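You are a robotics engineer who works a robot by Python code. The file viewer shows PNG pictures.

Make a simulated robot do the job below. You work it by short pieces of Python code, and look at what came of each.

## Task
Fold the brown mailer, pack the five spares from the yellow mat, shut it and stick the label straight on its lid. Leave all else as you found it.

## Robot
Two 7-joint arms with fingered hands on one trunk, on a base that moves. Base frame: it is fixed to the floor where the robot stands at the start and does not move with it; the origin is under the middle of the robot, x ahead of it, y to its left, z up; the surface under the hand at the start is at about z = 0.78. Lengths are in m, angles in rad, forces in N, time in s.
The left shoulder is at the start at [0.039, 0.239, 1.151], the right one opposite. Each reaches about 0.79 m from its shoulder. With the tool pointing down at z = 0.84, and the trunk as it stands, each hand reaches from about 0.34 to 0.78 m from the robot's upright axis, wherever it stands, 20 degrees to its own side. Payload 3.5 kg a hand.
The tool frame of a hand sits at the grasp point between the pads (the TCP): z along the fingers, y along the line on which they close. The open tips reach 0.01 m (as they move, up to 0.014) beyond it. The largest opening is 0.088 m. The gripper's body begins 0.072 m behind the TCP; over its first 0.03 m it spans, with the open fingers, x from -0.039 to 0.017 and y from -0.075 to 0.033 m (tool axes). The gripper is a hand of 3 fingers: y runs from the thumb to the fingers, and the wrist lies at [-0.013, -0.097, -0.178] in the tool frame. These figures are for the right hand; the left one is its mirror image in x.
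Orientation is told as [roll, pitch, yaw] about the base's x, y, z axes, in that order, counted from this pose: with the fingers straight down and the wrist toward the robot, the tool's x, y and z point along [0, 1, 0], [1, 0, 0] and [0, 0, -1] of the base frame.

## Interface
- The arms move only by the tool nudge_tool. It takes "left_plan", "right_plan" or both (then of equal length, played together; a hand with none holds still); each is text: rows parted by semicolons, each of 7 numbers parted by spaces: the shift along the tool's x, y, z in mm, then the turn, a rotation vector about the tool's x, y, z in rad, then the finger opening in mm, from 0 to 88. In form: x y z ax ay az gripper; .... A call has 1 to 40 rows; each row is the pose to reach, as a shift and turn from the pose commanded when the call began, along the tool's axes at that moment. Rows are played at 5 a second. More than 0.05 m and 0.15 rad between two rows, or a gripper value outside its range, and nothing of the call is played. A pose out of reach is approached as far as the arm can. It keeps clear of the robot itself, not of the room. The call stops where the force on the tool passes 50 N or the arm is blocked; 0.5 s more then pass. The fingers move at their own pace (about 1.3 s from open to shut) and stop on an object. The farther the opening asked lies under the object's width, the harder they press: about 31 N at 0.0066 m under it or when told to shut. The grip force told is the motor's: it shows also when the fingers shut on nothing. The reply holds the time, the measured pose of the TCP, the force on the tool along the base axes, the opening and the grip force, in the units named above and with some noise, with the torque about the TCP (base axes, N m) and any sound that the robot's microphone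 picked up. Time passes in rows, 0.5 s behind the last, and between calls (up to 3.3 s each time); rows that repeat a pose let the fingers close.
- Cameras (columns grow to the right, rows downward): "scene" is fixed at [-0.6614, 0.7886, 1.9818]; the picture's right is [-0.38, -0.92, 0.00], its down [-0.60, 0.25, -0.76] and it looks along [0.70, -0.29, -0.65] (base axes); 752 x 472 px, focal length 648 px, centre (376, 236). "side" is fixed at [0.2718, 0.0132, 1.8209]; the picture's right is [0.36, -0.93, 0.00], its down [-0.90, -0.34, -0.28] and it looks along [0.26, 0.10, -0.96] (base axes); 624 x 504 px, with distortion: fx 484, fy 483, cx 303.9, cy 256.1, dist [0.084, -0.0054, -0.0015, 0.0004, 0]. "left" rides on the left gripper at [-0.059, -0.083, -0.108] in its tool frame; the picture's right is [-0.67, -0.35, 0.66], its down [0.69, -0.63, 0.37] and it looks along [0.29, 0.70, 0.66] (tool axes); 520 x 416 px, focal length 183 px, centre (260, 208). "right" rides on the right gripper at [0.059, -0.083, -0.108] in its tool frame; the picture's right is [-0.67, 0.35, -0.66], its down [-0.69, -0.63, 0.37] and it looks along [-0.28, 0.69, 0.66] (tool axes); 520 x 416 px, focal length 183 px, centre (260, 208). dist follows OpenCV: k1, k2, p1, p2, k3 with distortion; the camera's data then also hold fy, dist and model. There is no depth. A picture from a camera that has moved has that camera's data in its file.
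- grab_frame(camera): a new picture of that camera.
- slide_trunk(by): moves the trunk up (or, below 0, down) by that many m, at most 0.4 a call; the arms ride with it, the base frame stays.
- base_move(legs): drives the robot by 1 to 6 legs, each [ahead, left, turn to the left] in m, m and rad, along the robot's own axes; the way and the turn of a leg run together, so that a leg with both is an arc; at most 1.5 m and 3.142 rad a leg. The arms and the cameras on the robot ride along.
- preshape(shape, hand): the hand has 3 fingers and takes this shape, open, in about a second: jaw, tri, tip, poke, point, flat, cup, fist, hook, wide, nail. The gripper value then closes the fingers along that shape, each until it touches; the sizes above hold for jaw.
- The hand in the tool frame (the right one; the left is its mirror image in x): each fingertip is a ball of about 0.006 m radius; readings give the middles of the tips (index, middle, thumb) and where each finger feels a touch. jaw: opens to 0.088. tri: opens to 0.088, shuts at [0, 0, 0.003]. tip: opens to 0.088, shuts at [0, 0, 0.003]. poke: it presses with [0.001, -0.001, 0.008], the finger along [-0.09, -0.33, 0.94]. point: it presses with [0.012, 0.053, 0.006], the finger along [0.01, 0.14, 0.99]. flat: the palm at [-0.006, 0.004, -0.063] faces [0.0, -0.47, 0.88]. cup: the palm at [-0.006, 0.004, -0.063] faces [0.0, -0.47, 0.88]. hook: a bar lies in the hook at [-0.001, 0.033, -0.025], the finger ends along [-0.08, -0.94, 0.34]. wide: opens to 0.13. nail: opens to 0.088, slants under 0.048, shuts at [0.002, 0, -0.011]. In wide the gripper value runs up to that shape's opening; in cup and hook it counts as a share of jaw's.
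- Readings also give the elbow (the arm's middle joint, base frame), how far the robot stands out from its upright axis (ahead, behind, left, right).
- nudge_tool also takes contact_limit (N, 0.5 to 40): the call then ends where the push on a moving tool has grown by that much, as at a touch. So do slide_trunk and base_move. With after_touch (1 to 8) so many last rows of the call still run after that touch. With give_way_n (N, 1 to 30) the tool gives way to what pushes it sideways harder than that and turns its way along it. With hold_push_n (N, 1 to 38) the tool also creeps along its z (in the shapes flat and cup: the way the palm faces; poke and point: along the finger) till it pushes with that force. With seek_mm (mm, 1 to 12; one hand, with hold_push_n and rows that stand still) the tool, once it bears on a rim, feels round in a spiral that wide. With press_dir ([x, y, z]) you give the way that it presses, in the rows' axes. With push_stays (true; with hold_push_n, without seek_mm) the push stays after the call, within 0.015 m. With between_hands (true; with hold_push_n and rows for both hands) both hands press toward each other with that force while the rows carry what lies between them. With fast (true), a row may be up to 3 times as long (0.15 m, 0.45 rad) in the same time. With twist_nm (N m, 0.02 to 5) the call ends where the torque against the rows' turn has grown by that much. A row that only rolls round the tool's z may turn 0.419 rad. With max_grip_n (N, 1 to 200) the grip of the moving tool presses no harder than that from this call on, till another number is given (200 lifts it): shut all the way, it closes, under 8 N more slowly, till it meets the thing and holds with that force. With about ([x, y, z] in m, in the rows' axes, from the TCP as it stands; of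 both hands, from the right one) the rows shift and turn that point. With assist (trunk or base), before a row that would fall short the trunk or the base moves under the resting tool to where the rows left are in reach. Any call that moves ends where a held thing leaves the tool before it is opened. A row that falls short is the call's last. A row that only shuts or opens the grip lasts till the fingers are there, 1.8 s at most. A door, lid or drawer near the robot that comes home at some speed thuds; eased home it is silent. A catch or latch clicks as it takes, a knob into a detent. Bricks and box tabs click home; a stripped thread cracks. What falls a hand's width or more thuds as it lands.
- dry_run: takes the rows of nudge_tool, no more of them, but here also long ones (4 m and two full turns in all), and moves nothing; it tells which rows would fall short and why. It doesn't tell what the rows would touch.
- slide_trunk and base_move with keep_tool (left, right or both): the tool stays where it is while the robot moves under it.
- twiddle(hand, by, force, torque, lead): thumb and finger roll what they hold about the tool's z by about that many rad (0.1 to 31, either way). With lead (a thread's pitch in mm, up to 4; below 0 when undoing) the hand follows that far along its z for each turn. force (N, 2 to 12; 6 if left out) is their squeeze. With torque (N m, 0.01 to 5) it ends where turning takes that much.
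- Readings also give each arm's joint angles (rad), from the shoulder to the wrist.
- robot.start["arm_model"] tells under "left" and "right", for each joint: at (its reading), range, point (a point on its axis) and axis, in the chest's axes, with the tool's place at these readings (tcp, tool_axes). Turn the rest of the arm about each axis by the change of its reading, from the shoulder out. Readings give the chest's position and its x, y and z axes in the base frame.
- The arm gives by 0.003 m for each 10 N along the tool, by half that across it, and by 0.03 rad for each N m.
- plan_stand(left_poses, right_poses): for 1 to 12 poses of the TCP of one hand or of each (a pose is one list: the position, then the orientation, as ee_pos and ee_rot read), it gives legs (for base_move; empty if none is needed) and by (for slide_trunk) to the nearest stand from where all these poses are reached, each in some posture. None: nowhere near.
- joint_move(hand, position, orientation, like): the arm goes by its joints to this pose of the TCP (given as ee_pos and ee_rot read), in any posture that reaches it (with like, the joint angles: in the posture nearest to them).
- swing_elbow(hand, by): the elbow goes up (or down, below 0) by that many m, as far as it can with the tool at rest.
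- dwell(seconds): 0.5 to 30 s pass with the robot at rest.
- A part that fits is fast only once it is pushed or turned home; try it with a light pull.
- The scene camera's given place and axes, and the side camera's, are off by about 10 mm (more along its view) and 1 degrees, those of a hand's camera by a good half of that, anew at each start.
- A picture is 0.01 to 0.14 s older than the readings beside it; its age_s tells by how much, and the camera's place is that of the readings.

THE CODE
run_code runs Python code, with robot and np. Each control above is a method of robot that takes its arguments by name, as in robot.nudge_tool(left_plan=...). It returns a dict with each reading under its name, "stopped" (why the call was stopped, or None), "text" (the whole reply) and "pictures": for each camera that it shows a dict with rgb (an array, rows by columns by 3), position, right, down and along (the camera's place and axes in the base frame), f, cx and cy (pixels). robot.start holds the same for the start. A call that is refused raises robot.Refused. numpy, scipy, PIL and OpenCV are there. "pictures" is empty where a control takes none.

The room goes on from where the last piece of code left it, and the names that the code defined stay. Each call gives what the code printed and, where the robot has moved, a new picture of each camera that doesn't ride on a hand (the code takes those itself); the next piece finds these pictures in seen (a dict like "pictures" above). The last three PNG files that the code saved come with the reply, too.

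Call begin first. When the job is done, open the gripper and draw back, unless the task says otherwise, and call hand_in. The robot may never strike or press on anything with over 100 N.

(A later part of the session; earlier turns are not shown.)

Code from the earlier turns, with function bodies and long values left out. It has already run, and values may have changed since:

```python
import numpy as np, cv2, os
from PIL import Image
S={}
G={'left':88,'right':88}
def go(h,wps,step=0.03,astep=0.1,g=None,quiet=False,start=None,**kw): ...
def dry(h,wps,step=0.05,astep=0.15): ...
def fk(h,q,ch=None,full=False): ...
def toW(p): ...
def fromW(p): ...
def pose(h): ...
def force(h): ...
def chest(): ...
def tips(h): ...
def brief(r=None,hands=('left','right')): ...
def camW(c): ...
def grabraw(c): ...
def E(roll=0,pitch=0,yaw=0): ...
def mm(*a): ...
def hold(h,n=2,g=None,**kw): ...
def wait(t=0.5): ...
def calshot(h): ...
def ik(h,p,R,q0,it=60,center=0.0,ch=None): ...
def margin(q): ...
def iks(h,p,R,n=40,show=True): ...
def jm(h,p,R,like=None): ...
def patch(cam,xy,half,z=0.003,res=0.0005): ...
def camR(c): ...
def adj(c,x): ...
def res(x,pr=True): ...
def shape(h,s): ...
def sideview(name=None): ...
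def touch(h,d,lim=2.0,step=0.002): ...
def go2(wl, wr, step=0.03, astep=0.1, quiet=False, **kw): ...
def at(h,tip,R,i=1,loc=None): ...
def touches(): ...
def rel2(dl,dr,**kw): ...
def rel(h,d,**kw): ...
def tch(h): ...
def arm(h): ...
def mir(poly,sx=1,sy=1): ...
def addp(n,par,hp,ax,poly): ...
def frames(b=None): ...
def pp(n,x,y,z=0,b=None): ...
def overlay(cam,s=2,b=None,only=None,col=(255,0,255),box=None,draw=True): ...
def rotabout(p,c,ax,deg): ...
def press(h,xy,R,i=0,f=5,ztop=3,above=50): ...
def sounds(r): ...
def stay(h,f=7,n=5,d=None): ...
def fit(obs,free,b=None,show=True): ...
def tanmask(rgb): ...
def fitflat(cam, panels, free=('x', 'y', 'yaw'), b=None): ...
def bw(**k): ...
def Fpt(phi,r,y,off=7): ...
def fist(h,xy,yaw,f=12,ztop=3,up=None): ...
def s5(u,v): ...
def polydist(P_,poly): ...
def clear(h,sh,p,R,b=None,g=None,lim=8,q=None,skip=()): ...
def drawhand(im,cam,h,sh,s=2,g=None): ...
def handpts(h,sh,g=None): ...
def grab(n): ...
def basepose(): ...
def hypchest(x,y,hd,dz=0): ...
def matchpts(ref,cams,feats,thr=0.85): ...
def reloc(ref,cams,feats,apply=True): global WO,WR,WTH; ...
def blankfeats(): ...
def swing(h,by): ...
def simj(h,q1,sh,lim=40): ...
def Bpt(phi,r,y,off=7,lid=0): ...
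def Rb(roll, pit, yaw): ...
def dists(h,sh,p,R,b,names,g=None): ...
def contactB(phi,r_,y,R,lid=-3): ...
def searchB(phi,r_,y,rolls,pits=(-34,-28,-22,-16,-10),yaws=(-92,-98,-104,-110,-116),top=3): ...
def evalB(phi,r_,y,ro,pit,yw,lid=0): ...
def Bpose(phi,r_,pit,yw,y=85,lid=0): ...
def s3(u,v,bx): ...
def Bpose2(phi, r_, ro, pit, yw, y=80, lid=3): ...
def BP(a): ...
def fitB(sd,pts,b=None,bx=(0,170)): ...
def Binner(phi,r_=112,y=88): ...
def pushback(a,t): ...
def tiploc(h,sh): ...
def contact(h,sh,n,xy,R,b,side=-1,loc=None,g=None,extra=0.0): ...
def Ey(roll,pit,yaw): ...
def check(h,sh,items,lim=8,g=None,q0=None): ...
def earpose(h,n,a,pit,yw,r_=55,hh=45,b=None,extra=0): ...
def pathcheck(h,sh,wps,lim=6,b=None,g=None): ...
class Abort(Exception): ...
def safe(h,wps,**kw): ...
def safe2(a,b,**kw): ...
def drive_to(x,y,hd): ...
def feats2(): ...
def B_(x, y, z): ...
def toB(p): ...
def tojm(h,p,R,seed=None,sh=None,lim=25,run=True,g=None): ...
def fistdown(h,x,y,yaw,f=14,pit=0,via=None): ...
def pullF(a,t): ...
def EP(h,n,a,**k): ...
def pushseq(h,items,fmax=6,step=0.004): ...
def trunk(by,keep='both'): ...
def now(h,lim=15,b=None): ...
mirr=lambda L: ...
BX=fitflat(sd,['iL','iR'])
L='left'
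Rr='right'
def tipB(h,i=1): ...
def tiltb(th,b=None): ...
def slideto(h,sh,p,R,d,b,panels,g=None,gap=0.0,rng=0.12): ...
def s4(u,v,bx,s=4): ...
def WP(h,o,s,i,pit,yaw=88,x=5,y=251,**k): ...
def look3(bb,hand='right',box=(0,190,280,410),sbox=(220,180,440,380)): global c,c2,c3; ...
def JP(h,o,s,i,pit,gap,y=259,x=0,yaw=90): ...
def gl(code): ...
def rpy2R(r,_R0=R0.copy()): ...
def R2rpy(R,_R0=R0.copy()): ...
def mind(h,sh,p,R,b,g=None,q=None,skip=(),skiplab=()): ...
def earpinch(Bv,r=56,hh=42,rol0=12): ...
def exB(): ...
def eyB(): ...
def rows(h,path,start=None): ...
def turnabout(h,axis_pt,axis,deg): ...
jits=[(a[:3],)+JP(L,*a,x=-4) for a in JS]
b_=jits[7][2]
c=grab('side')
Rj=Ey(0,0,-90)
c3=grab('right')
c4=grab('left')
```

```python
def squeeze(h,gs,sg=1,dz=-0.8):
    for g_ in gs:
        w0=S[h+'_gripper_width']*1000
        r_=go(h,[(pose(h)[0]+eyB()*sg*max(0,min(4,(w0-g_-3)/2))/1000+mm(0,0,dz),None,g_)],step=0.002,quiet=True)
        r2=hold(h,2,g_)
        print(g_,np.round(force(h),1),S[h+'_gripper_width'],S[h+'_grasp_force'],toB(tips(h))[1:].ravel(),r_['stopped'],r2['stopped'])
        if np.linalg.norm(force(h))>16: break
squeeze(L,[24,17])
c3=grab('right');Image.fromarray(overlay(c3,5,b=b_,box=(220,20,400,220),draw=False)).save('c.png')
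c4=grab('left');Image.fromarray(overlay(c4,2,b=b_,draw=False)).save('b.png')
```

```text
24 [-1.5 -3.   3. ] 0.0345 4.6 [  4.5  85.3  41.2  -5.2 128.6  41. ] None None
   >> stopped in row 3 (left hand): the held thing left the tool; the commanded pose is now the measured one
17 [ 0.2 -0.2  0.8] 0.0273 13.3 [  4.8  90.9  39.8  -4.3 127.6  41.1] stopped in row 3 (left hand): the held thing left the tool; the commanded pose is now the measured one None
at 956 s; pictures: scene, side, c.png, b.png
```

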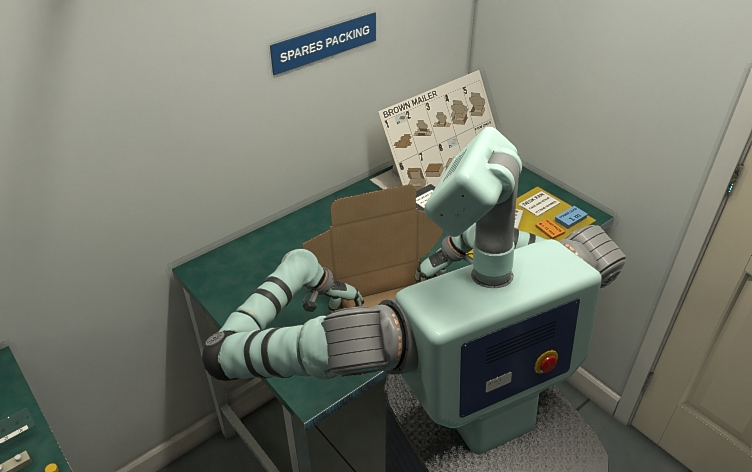

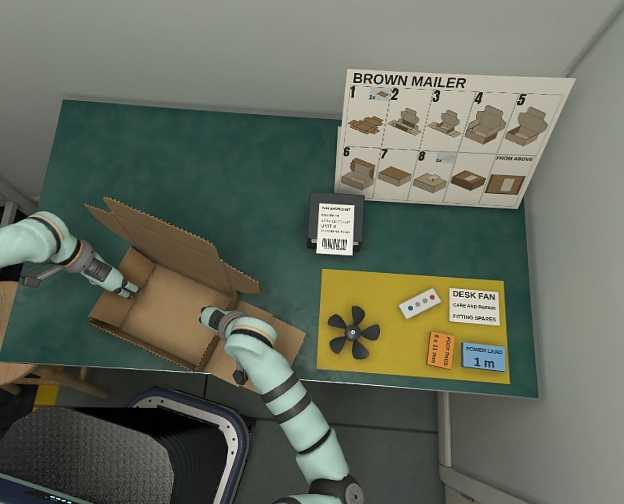

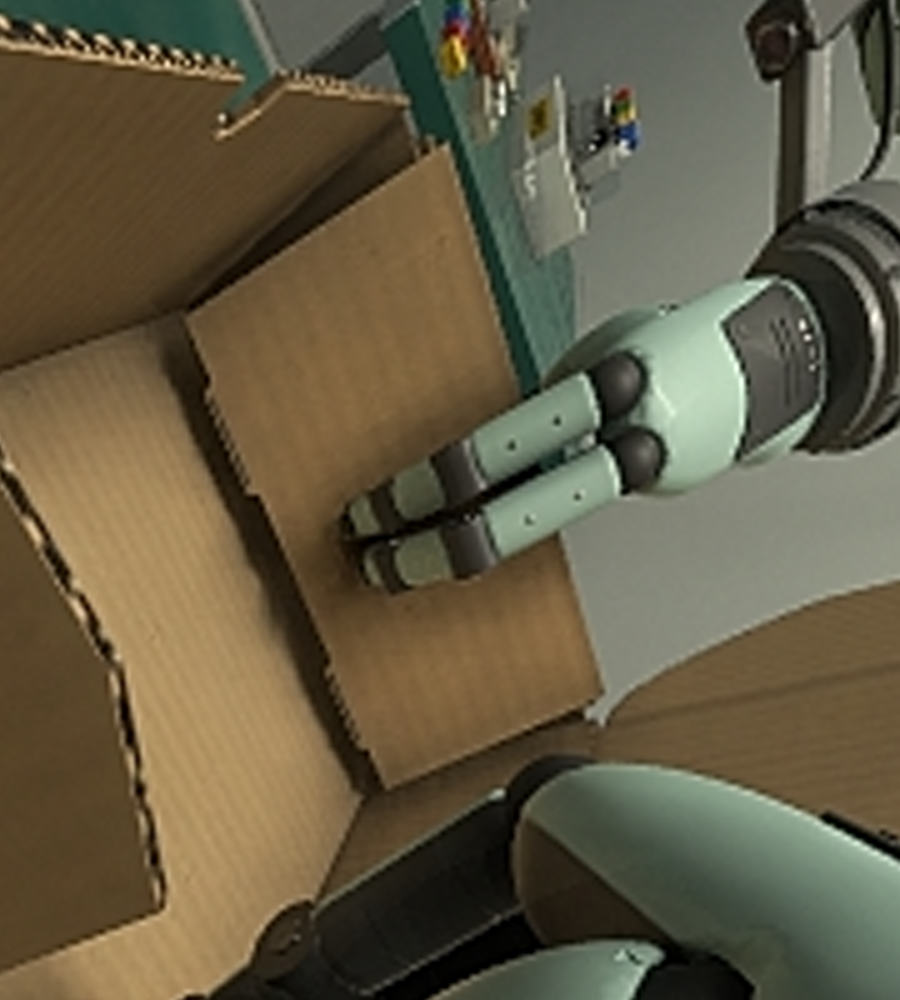

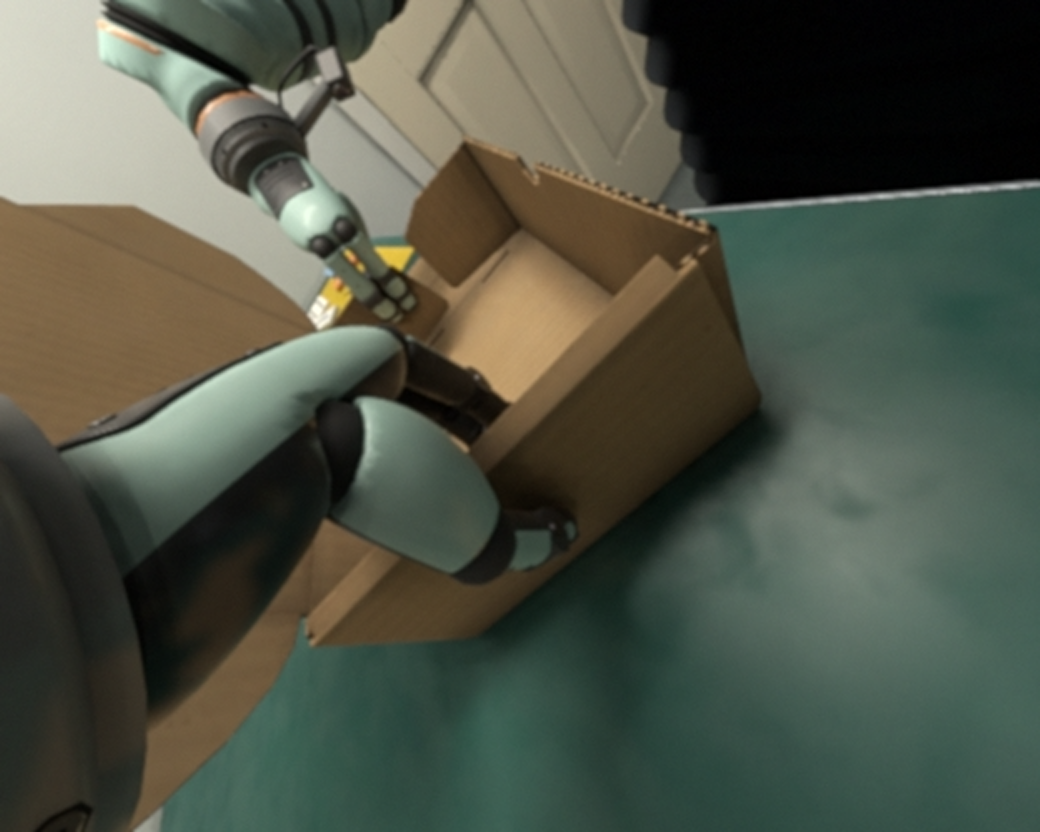

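```python
squeeze(L,[10,3],dz=-0.3)
c3=grab('right');Image.fromarray(overlay(c3,5,b=b_,box=(220,20,400,220),draw=False)).save('c.png')
c4=grab('left');Image.fromarray(overlay(c4,2,b=b_,draw=False)).save('b.png')
c=grab('side');Image.fromarray(overlay(c,6,b=b_,box=(60,220,260,390),draw=False)).save('a.png')
```

```text
10 [ 0.1 -1.9 -0.5] 0.0218 22.3 [  7.9  95.4  40.2  -4.2 129.3  41.4] None None
3 [ 0.1 -2.5  1.3] 0.0216 21.9 [  6.4 100.3  40.5  -5.7 134.2  41.6] None None
at 959 s; pictures: scene, side, c.png, b.png, a.png
```

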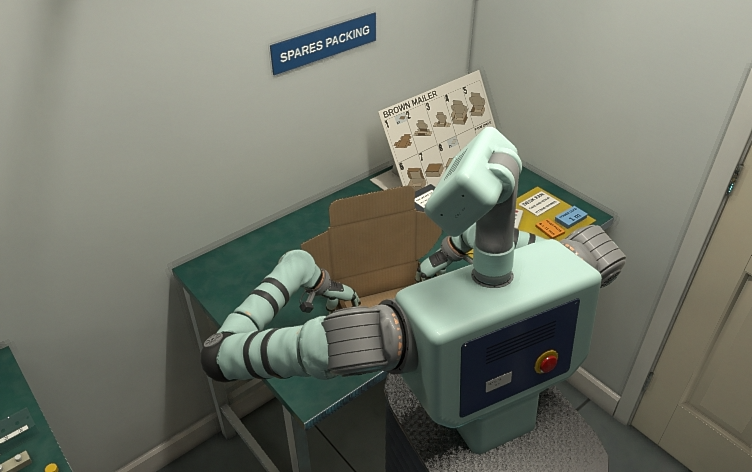

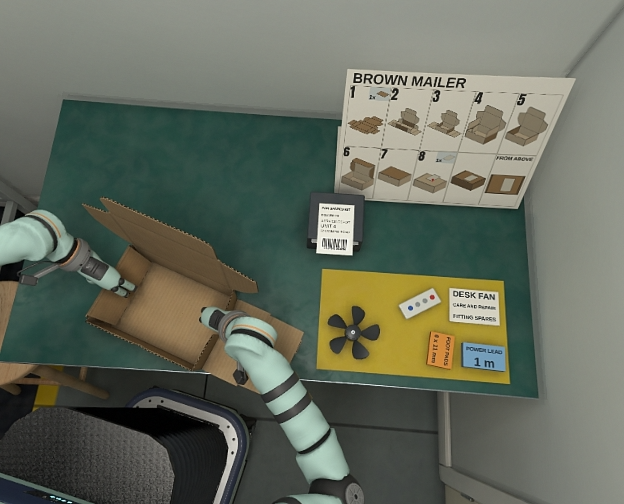

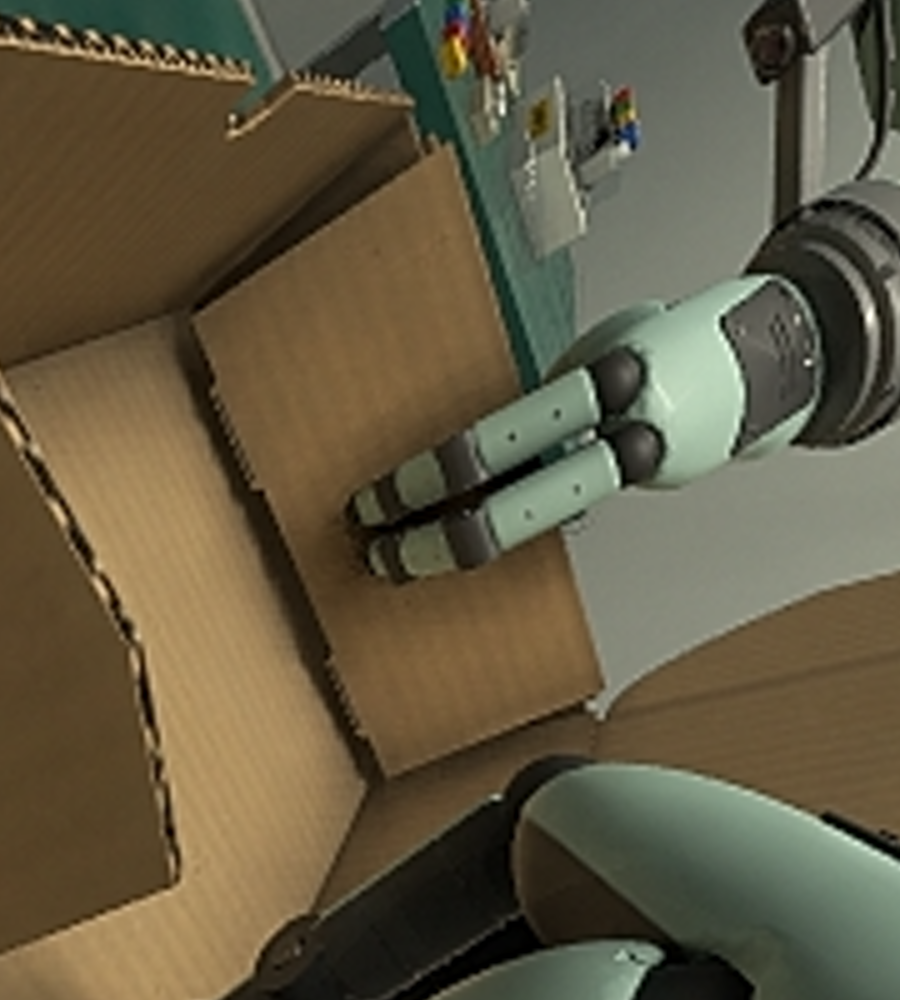

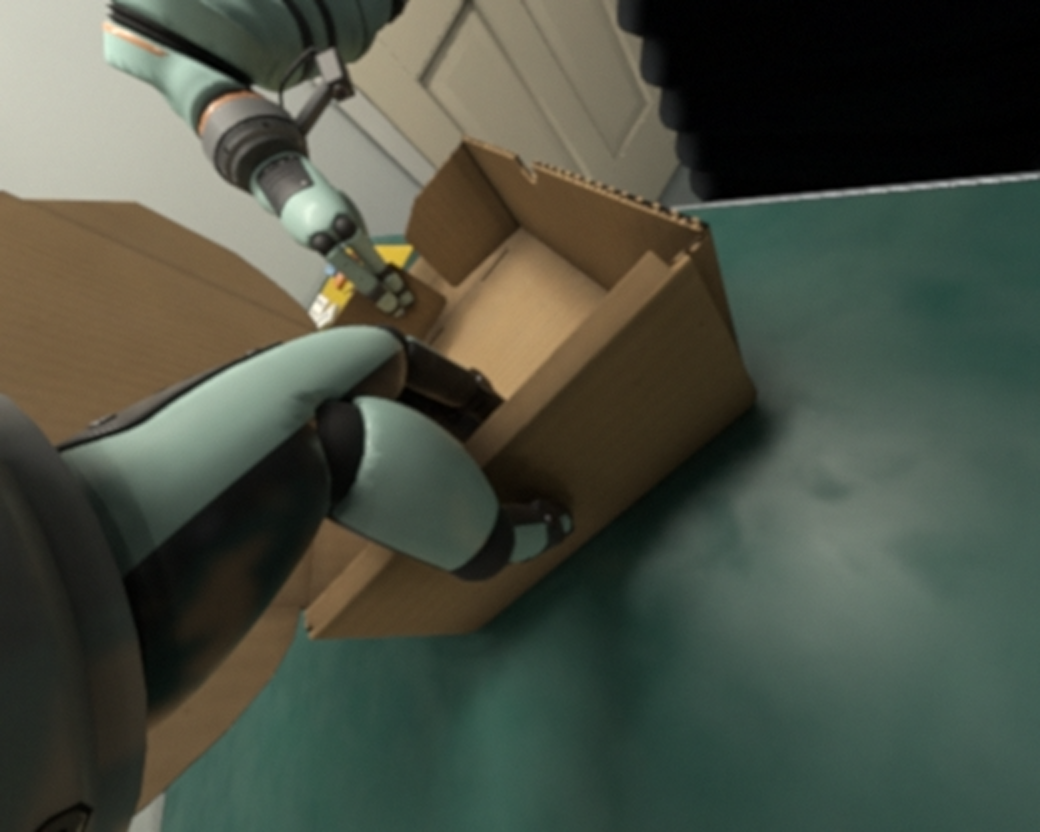

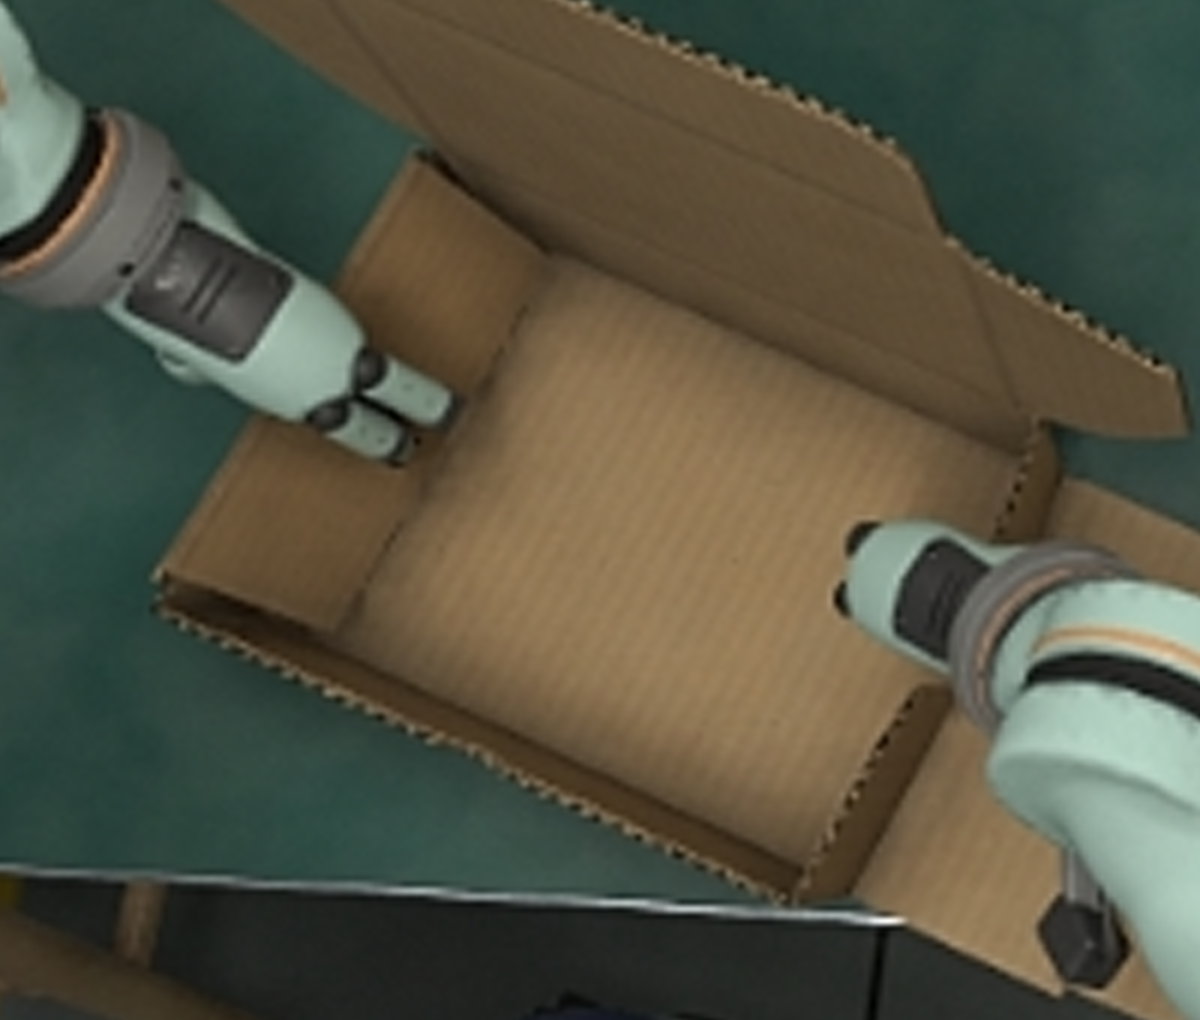

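```python
def sp(u,v,bx,s): return s4(u,v,bx,s)
ob=[(c3,'iL',(-76.5,282.5,-1.5),sp(193,320,(220,20),5)),(c3,'iL',(76.5,282.5,-1.5),sp(385,778,(220,20),5)),(c3,'iL',(-79,207,-1.5),sp(452,143,(220,20),5)),(c3,'iL',(79,207,-1.5),sp(604,690,(220,20),5)),
(c,'iL',(-76.5,282.5,-1.5),sp(337,632,(60,220),6)),(c,'iL',(76.5,282.5,-1.5),sp(548,255,(60,220),6)),(c,'oL',(-83,200,-1.5),sp(152,577,(60,220),6)),(c,'oL',(83,200,-1.5),sp(417,152,(60,220),6)),
(c,'F',(-159,118,0),sp(157,610,(60,220),6)),(c,'F',(-159,-118,0),sp(792,900,(60,220),6)),(c,'oR',(83,-121,1.5),sp(1062,476,(60,220),6)),(c,'B',(160.5,-118,0),sp(1042,425,(60,220),6)),
(c4,'oL',(-83,121,-1.5),sp(757,400,(0,0),2)),(c4,'oL',(83,121,-1.5),sp(478,632,(0,0),2)),(c4,'oL',(-83,200,-1.5),sp(692,257,(0,0),2)),(c4,'oL',(83,200,-1.5),sp(311,638,(0,0),2)),(c4,'iL',(-79,207,-1.5),sp(651,250,(0,0),2))]
bq=fit(ob,['x','y','yaw','B','F','oL','sL','iL'],jits[-1][2])
print(bq['oL']+bq['sL']+bq['iL']-180, 'tab z',pp('iL',40,285.5,0,bq)[2]*1000)
Image.fromarray(overlay(c3,5,b=bq,box=(220,20,400,220))).save('c.png');Image.fromarray(overlay(c4,4,b=bq,box=(130,50,410,340))).save('b.png')
```

```text
{'x': -37.0, 'y': -1.5, 'yaw': -21.3, 'B': 87.2, 'F': 83.8, 'oL': 88.6, 'sL': 77.1, 'iL': 85.6} res [-1.2 -0.7 -0.1  0.6 -1.8  0.1  0.   1.3 -1.4 -0.2  0.8 -0.  -0.4 -0.5 -0.1 -1.4  0.  -1.3 -0.2  1.2  2.3  0.9  0.2  0.1  2.4 -1.4 -3.8  0.1  0.5 -1.6 -4.4
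  2.  -1.4 -1.1]
71.35890510801983 tab z 7.8230430426615705
at 959 s; pictures: c.png, b.png
```

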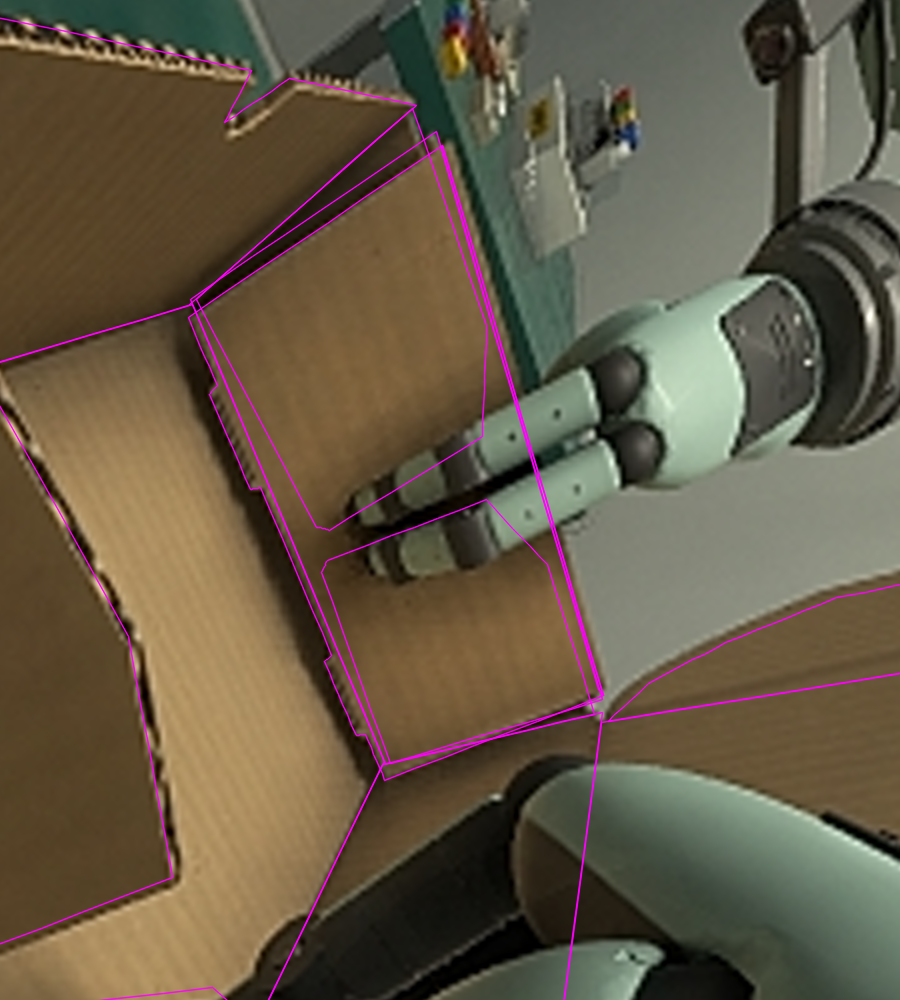

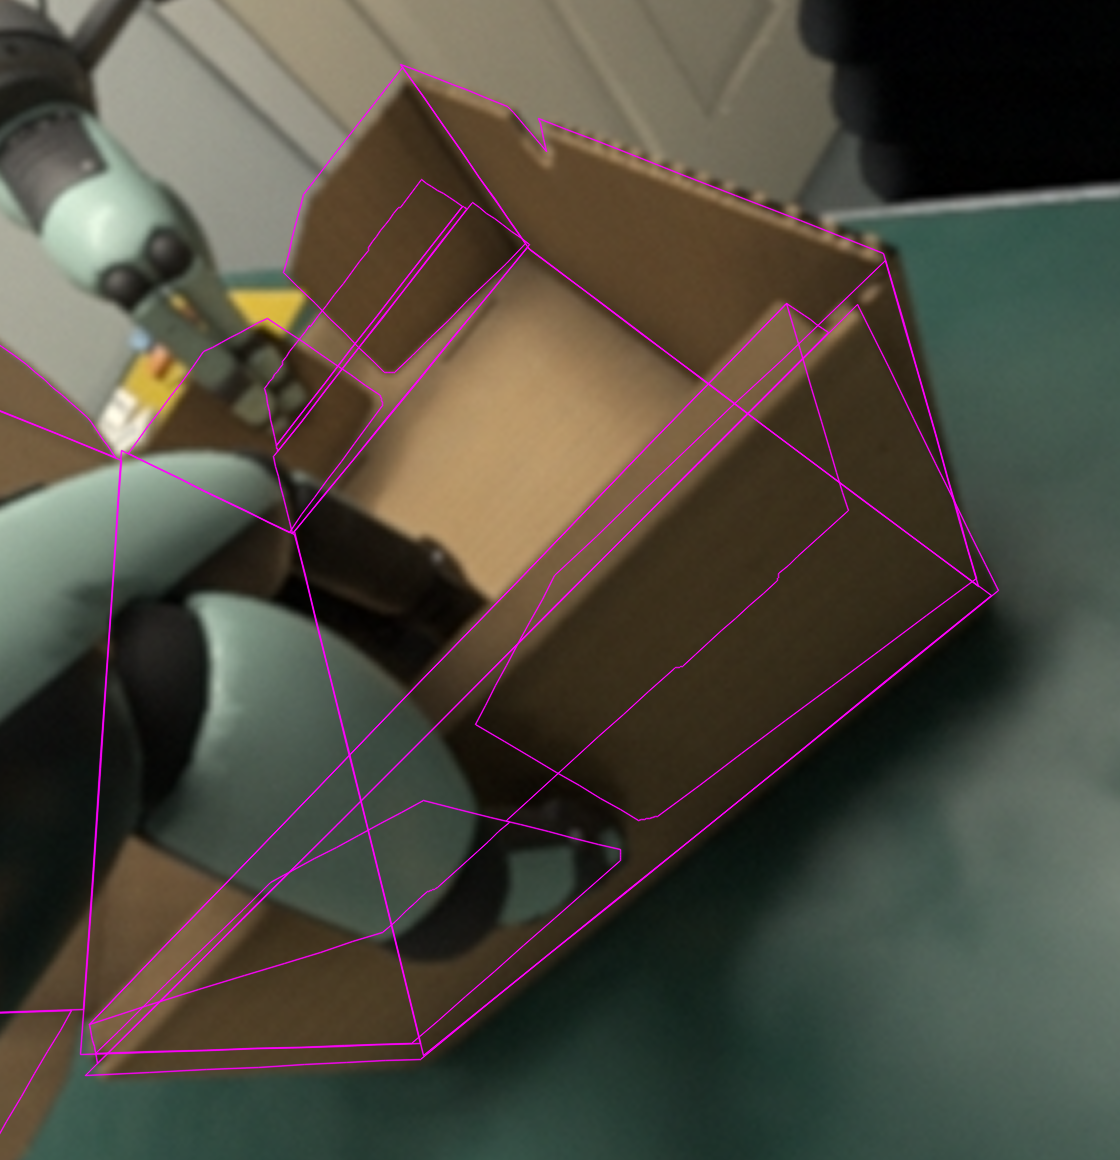

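```python
BX.update({k:bq[k] for k in ['x','y','yaw','B','F','oL','sL','iL']})
r_=hold(L,4,0,max_grip_n=40);print(r_['stopped']);brief();print(toB(tips(L)),tch(L))
wait(2);brief(None,[L]);print(r_['text'][:100])
c3=grab('right');Image.fromarray(overlay(c3,5,b=bq,box=(220,20,400,220),draw=False)).save('c.png')
```

```text
None
left p [ -0.8 106.5  41.9] rpy [  -0.2   -0.2 -111.2] F [-1.   0.1  1.4] w 0.0183 gf 30.9
right p [ -50.4 -123.4   45.5] rpy [-16.   -0.1  70.4] F [-0.7  1.1  0.4] w 0.0 gf 15.5
[[ -9.1  98.2  38.8]
 [  4.4  97.   38.7]
 [ -4.8 127.6  40.9]] [[-0.0038, 0.0123, 0.0038], [0.0118, 0.0144, 0.0059], [0.0013, -0.0116, 0.0014]]
left p [ -0.6 106.5  41.8] rpy [  -0.2   -0.2 -111.1] F [-0.5 -1.1  1.2] w 0.0189 gf 31.5
time_s: 960.4
left_ee_pos: [0.3532, 0.455, 0.8219]
left_ee_rot: [-0.003, -0.004, -1.646]
left_wrist_
at 962 s; pictures: scene, side, c.png
```

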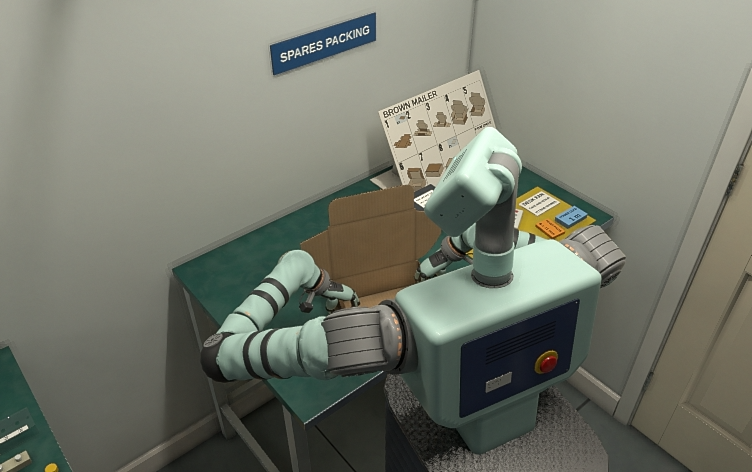

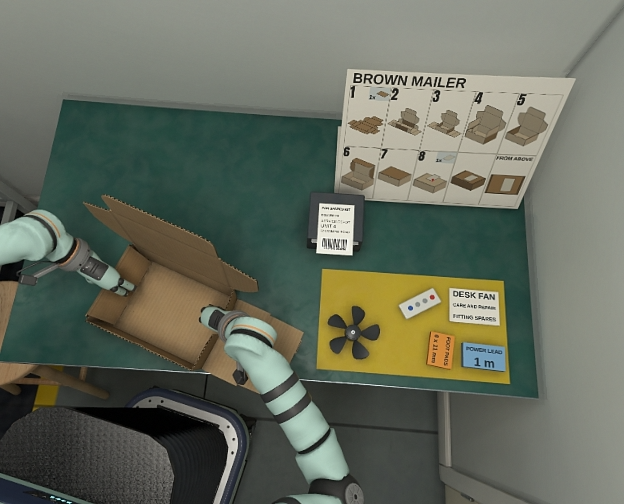

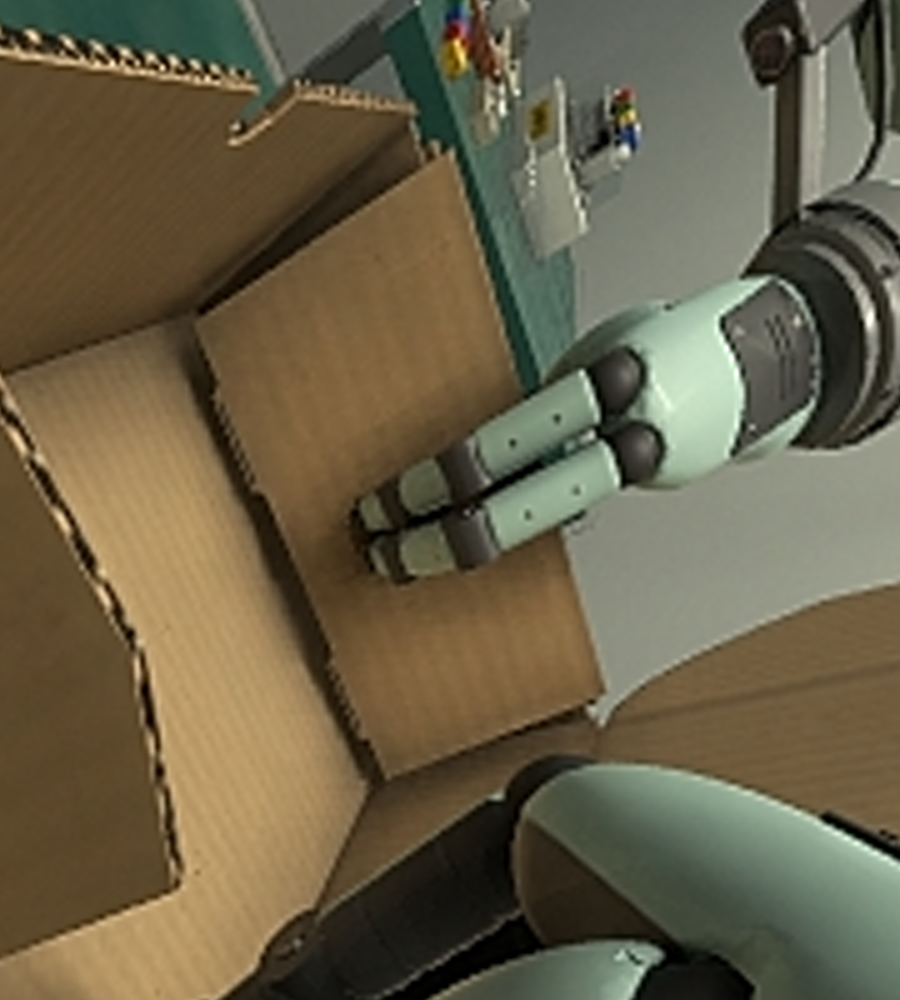

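```python
for k in range(3):
    p_,R_=turnabout(L,tips(L)[2],exB(),4)
    r_=go(L,[(p_,R_,0)],astep=0.02,quiet=True);hold(L,1,0)
    print(np.round(np.degrees(R2rpy(pose(L)[1])),1),np.round(force(L),1),S['left_wrist_torque'],S['left_gripper_width'],S['left_grasp_force'],toB(tips(L))[1:].ravel(),r_['stopped'])
    if np.linalg.norm(force(L))>15 or r_['stopped']: break
c3=grab('right');Image.fromarray(overlay(c3,5,b=bq,box=(220,20,400,220),draw=False)).save('c.png')
c4=grab('left');Image.fromarray(overlay(c4,4,b=bq,box=(130,50,410,340),draw=False)).save('b.png')
```

```text
[  -0.1    3.5 -111.2] [-2.1 -1.   3.3] [-0.27, -0.03, -0.08] 0.0176 31.0 [  4.8  97.8  37.8  -4.  127.   40.4] None
[   0.     7.2 -111.5] [-2.  -0.   5.6] [-0.38, -0.03, -0.16] 0.0169 30.6 [  4.6  96.5  38.   -4.1 126.7  41. ] None
[  -0.2   10.6 -111.2] [-4.6  0.4  6. ] [-0.54, -0.02, -0.18] 0.0172 30.9 [  4.   96.9  36.   -3.7 127.   42. ] None
at 968 s; pictures: scene, side, c.png, b.png
```

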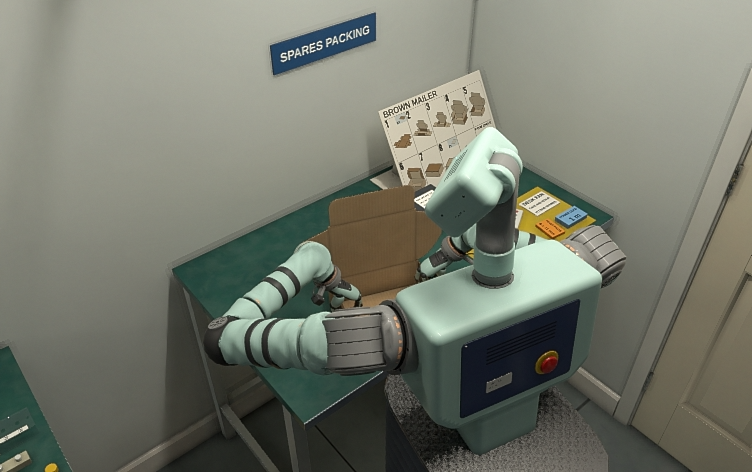

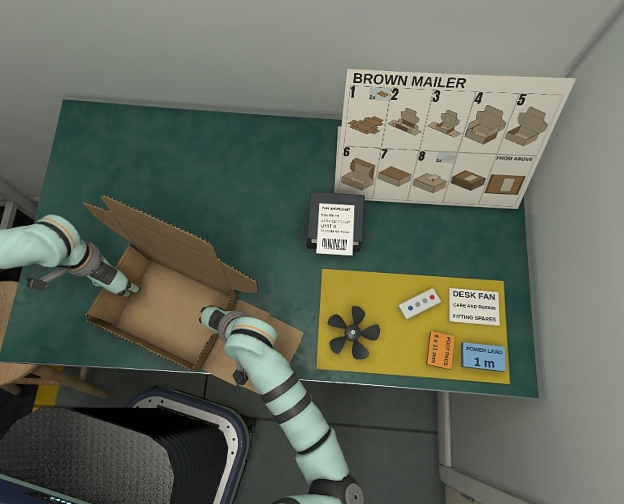

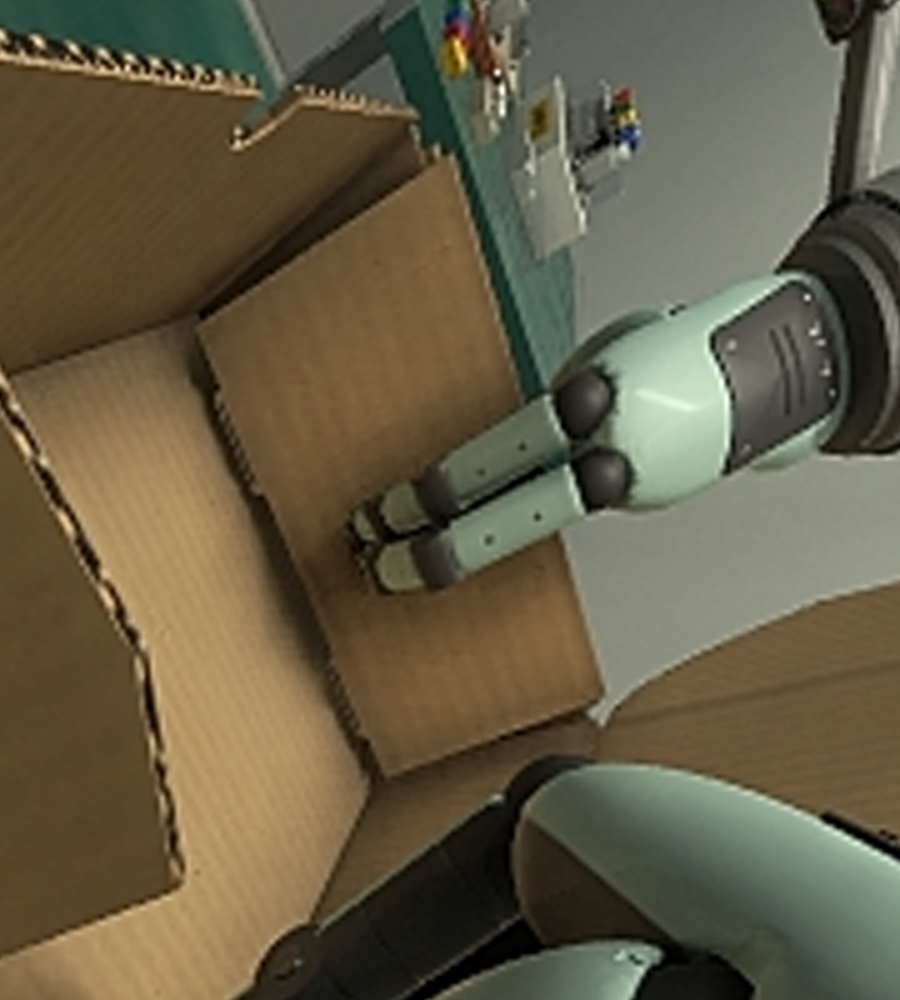

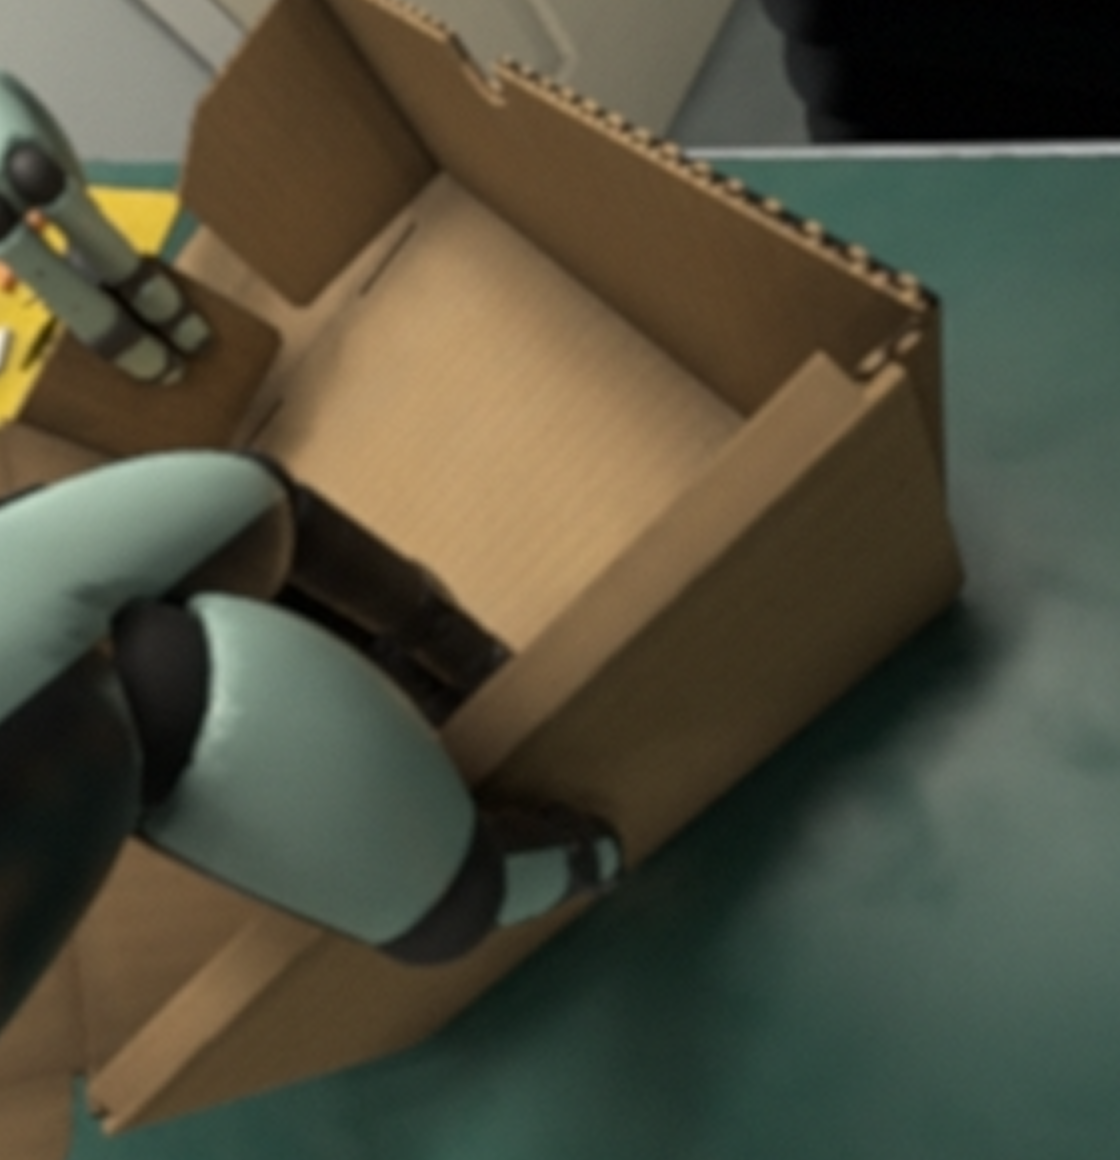

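```python
p_,R_=turnabout(L,tips(L)[2],exB(),-7)
go(L,[(p_,R_,0)],astep=0.02);BX.update(sL=79,iL=89,F=84.5)
def handW(h,p=None,R=None,sh=None,g=None,q=None):
    if p is None: p,R=pose(h);q=S[h+'_joint angles']
    sh=sh or S[h+'_shape']
    if g is None and sh=='jaw': g=S[h+'_gripper_width']*1000
    pts,rad,lab=handpts(h,sh,g);W=p+pts@R.T
    if q is not None:
        J=fk(h,q,full=True)[2];W=np.vstack([W,np.linspace(J[3],J[5],12)]);rad=np.r_[rad,np.linspace(0.058,0.042,12)];lab=np.r_[lab,['forearm']*12]
    return W,rad,lab
def handgap(A,B):
    d=np.linalg.norm(A[0][:,None]-B[0][None],axis=2)-A[1][:,None]-B[1][None];i,j=np.unravel_index(d.argmin(),d.shape);return round(d[i,j]*1000),str(A[2][i]),str(B[2][j])
Rp=Ey(0,-25,50)
wF=slideto(Rr,'jaw',B_(-135,72,62),Rp,exB(),BX,['F'],g=0);print(toB(wF[0]))
q_,e_,_=ik(Rr,*wF,S['right_joint angles'],center=0.2);print(np.round(q_,2),e_,clear(Rr,'jaw',*wF,g=0,q=q_,lim=15),handgap(handW(Rr,*wF,g=0,q=q_),handW(L)))
pR,RR_=pose(Rr)
route=[(pR-RR_[:,2]*0.07,RR_,36),(B_(-60,-70,135),Ey(0,-15,70),36),(B_(-125,0,115),Rp,0),(wF[0]-exB()*0.022+mm(0,0,15),Rp,0),(wF[0]-exB()*0.008,Rp,0)]
print(pathcheck(Rr,'jaw',route,lim=6,g=36),dry(Rr,route)[:300])
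```

```text
left p [  0.2 106.3  41.6] rpy [  -0.3    4.6 -111. ] F [0.5 0.2 1.4] w 0.0161 gf 30.8
[-110.5   72.    62. ]
[ 0.17  0.18 -1.01  2.16  0.07 -1.2   0.74] 1.3333781408460514e-06 middle1~F:0 middle2~F:0 middle0~F:9 index1~F:14 index2~F:14 (69, 'middle0', 'index0')
  ! [-121.  109.   62.] middle2~F:0 middle1~F:2
1 every row is in reach
right fingertips at the last pose, as now bent (base frame): [[0.235, 0.427, 0.84], [0.248, 0.418, 0.84], [0.232, 0.418, 0.837]]
at 970 s; pictures: scene, side
```

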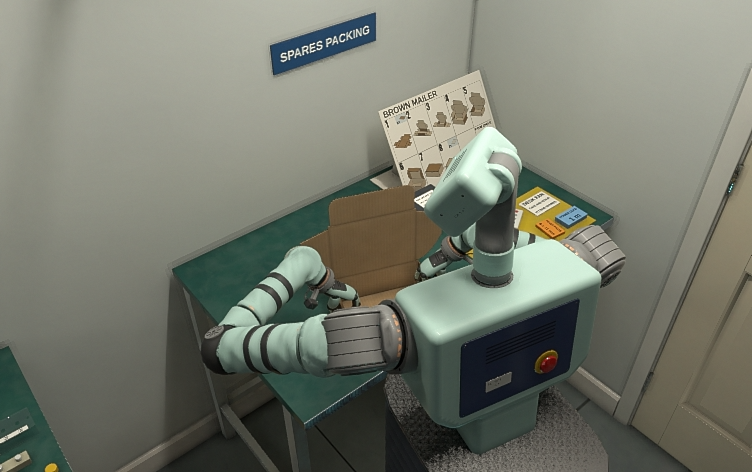

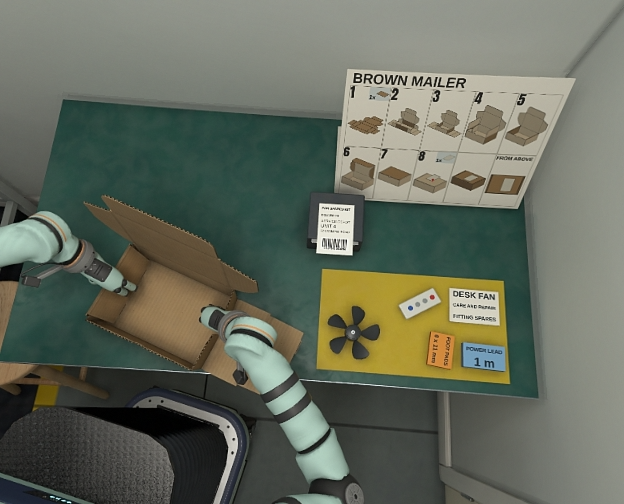

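```python
for d_ in (-6,8,-8,8,-5):
    p_,R_=turnabout(L,tips(L)[2],exB(),d_)
    r_=go(L,[(p_,R_,0)],astep=0.03,quiet=True)
    print(np.round(np.degrees(R2rpy(pose(L)[1])),1),np.round(force(L),1),S['left_wrist_torque'],S['left_gripper_width'],S['left_grasp_force'],toB(tips(L))[1:].ravel(),r_['stopped'])
    if np.linalg.norm(force(L))>15 or r_['stopped']: break
c3=grab('right');Image.fromarray(overlay(c3,5,b=bq,box=(220,20,400,220),draw=False)).save('c.png')
```

```text
[   0.    -1.1 -110.9] [-0.2 -1.5  0.6] [-0.01, 0.02, 0.07] 0.0153 31.0 [  5.9  97.4  39.7  -2.  126.9  41.2] None
[  -0.1    6.2 -111.4] [-2.3  1.   4.4] [-0.37, 0.0, -0.09] 0.0157 31.4 [  5.4  98.5  38.6  -2.8 127.1  42.9] None
[  -0.1   -1.2 -110.8] [ 0.6 -2.1 -0.7] [0.0, -0.04, 0.17] 0.0149 31.3 [  3.9  99.9  42.4  -7.2 126.2  42.5] None
[   0.2    6.2 -111. ] [-1.4 -1.8  3.4] [-0.33, -0.01, -0.03] 0.016 31.6 [  4.3  98.2  38.5  -6.7 124.4  41.9] None
[  -0.1    1.7 -110.9] [-0.5 -1.6  1. ] [-0.07, -0.01, 0.03] 0.0155 30.9 [  4.8  98.5  39.2  -6.3 124.3  39.8] None
at 976 s; pictures: scene, side, c.png
```

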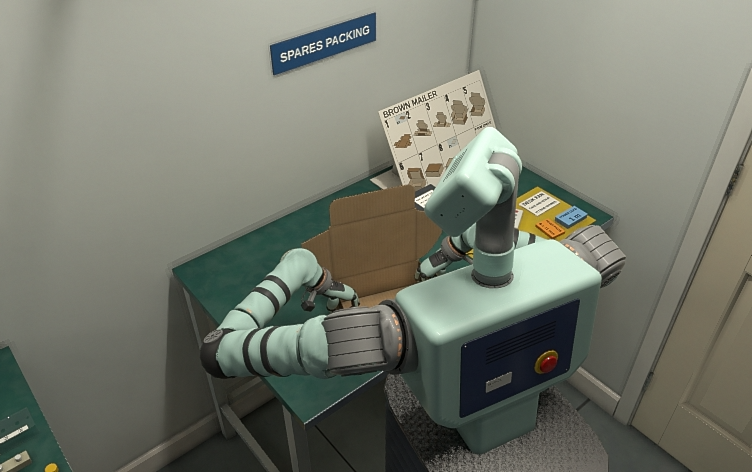

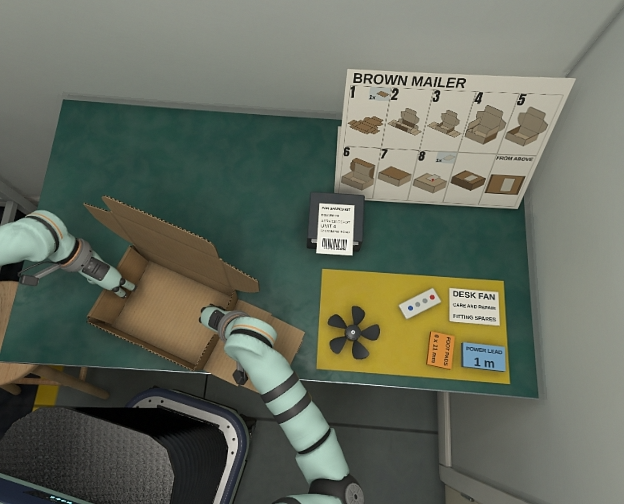

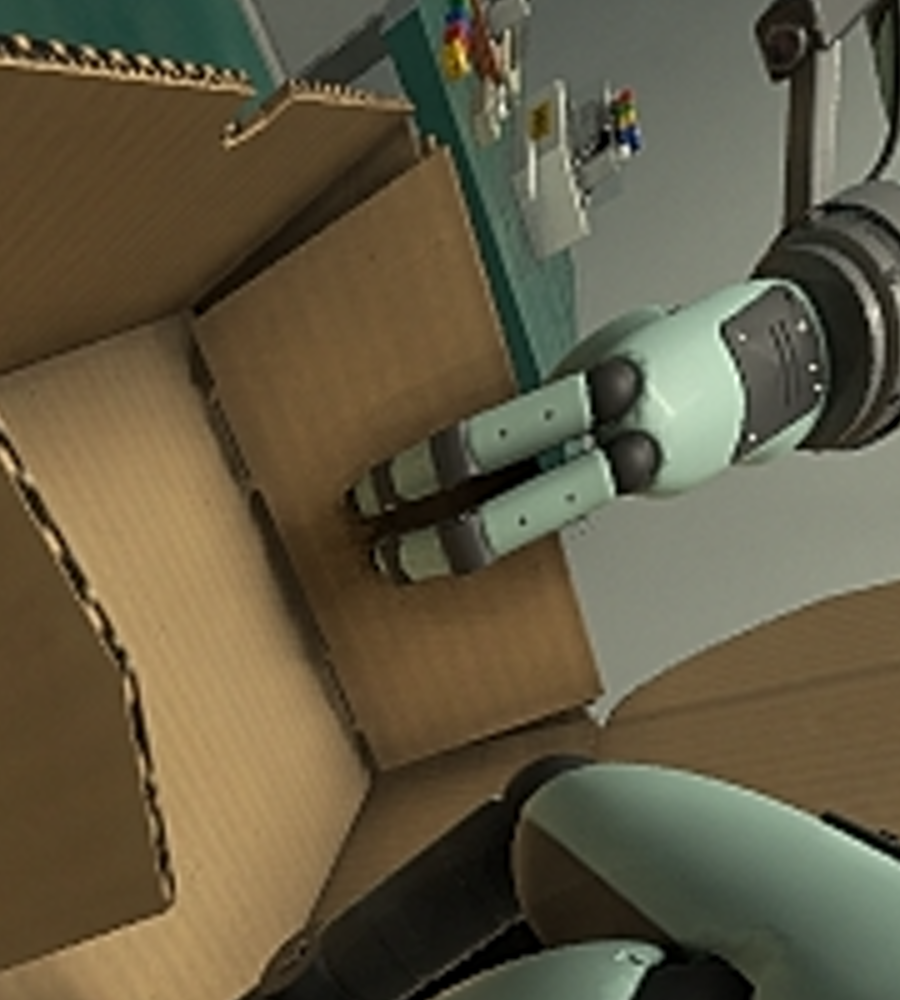

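```python
Rj=Ey(0,2,-90)
print(toB(pose(L)[0]),clear(L,'jaw',B_(-4,112,21),Rj,bw(sL=85,iL=90),g=12,lim=8))
yo=toB(tips(L))[2][1]   # thumb centre on the outer wall
r_=hold(L,2,30);print(np.round(force(L),1),S['left_gripper_width'],S['left_grasp_force'],toB(tips(L))[1:].ravel(),tch(L))
r_=go(L,[(B_(-4,yo+2-21,41),Rj,30)],step=0.002,quiet=True);print(np.round(force(L),1),S['left_gripper_width'],S['left_grasp_force'],toB(tips(L))[1:].ravel(),tch(L))
c3=grab('right');Image.fromarray(overlay(c3,5,b=bq,box=(220,20,400,220),draw=False)).save('c.png')
```

```text
[ -4.4 112.9  41.3] thumb0~oL:-4 thumb0~sL:-4 thumb2~oL:-4 thumb2~eFL:-1 thumb1~oL:1 index2~iL:2 middle2~iL:2 thumb0~iL:3 thumb2~eBL:3 thumb0~eFL:5 thumb1~eFL:5 thumb1~eBL:8
[-0.5 -1.6  0.8] 0.0322 0.0 [  5.8  91.7  36.5  -4.6 135.2  39.4] [None, [0.0104, 0.018, 0.0057], None]
[ 0.9 -0.3  1.1] 0.0301 0.1 [  5.6  86.3  36.3  -5.  128.6  38.5] [None, [0.0095, 0.0147, 0.006], None]
at 979 s; pictures: scene, side, c.png
```

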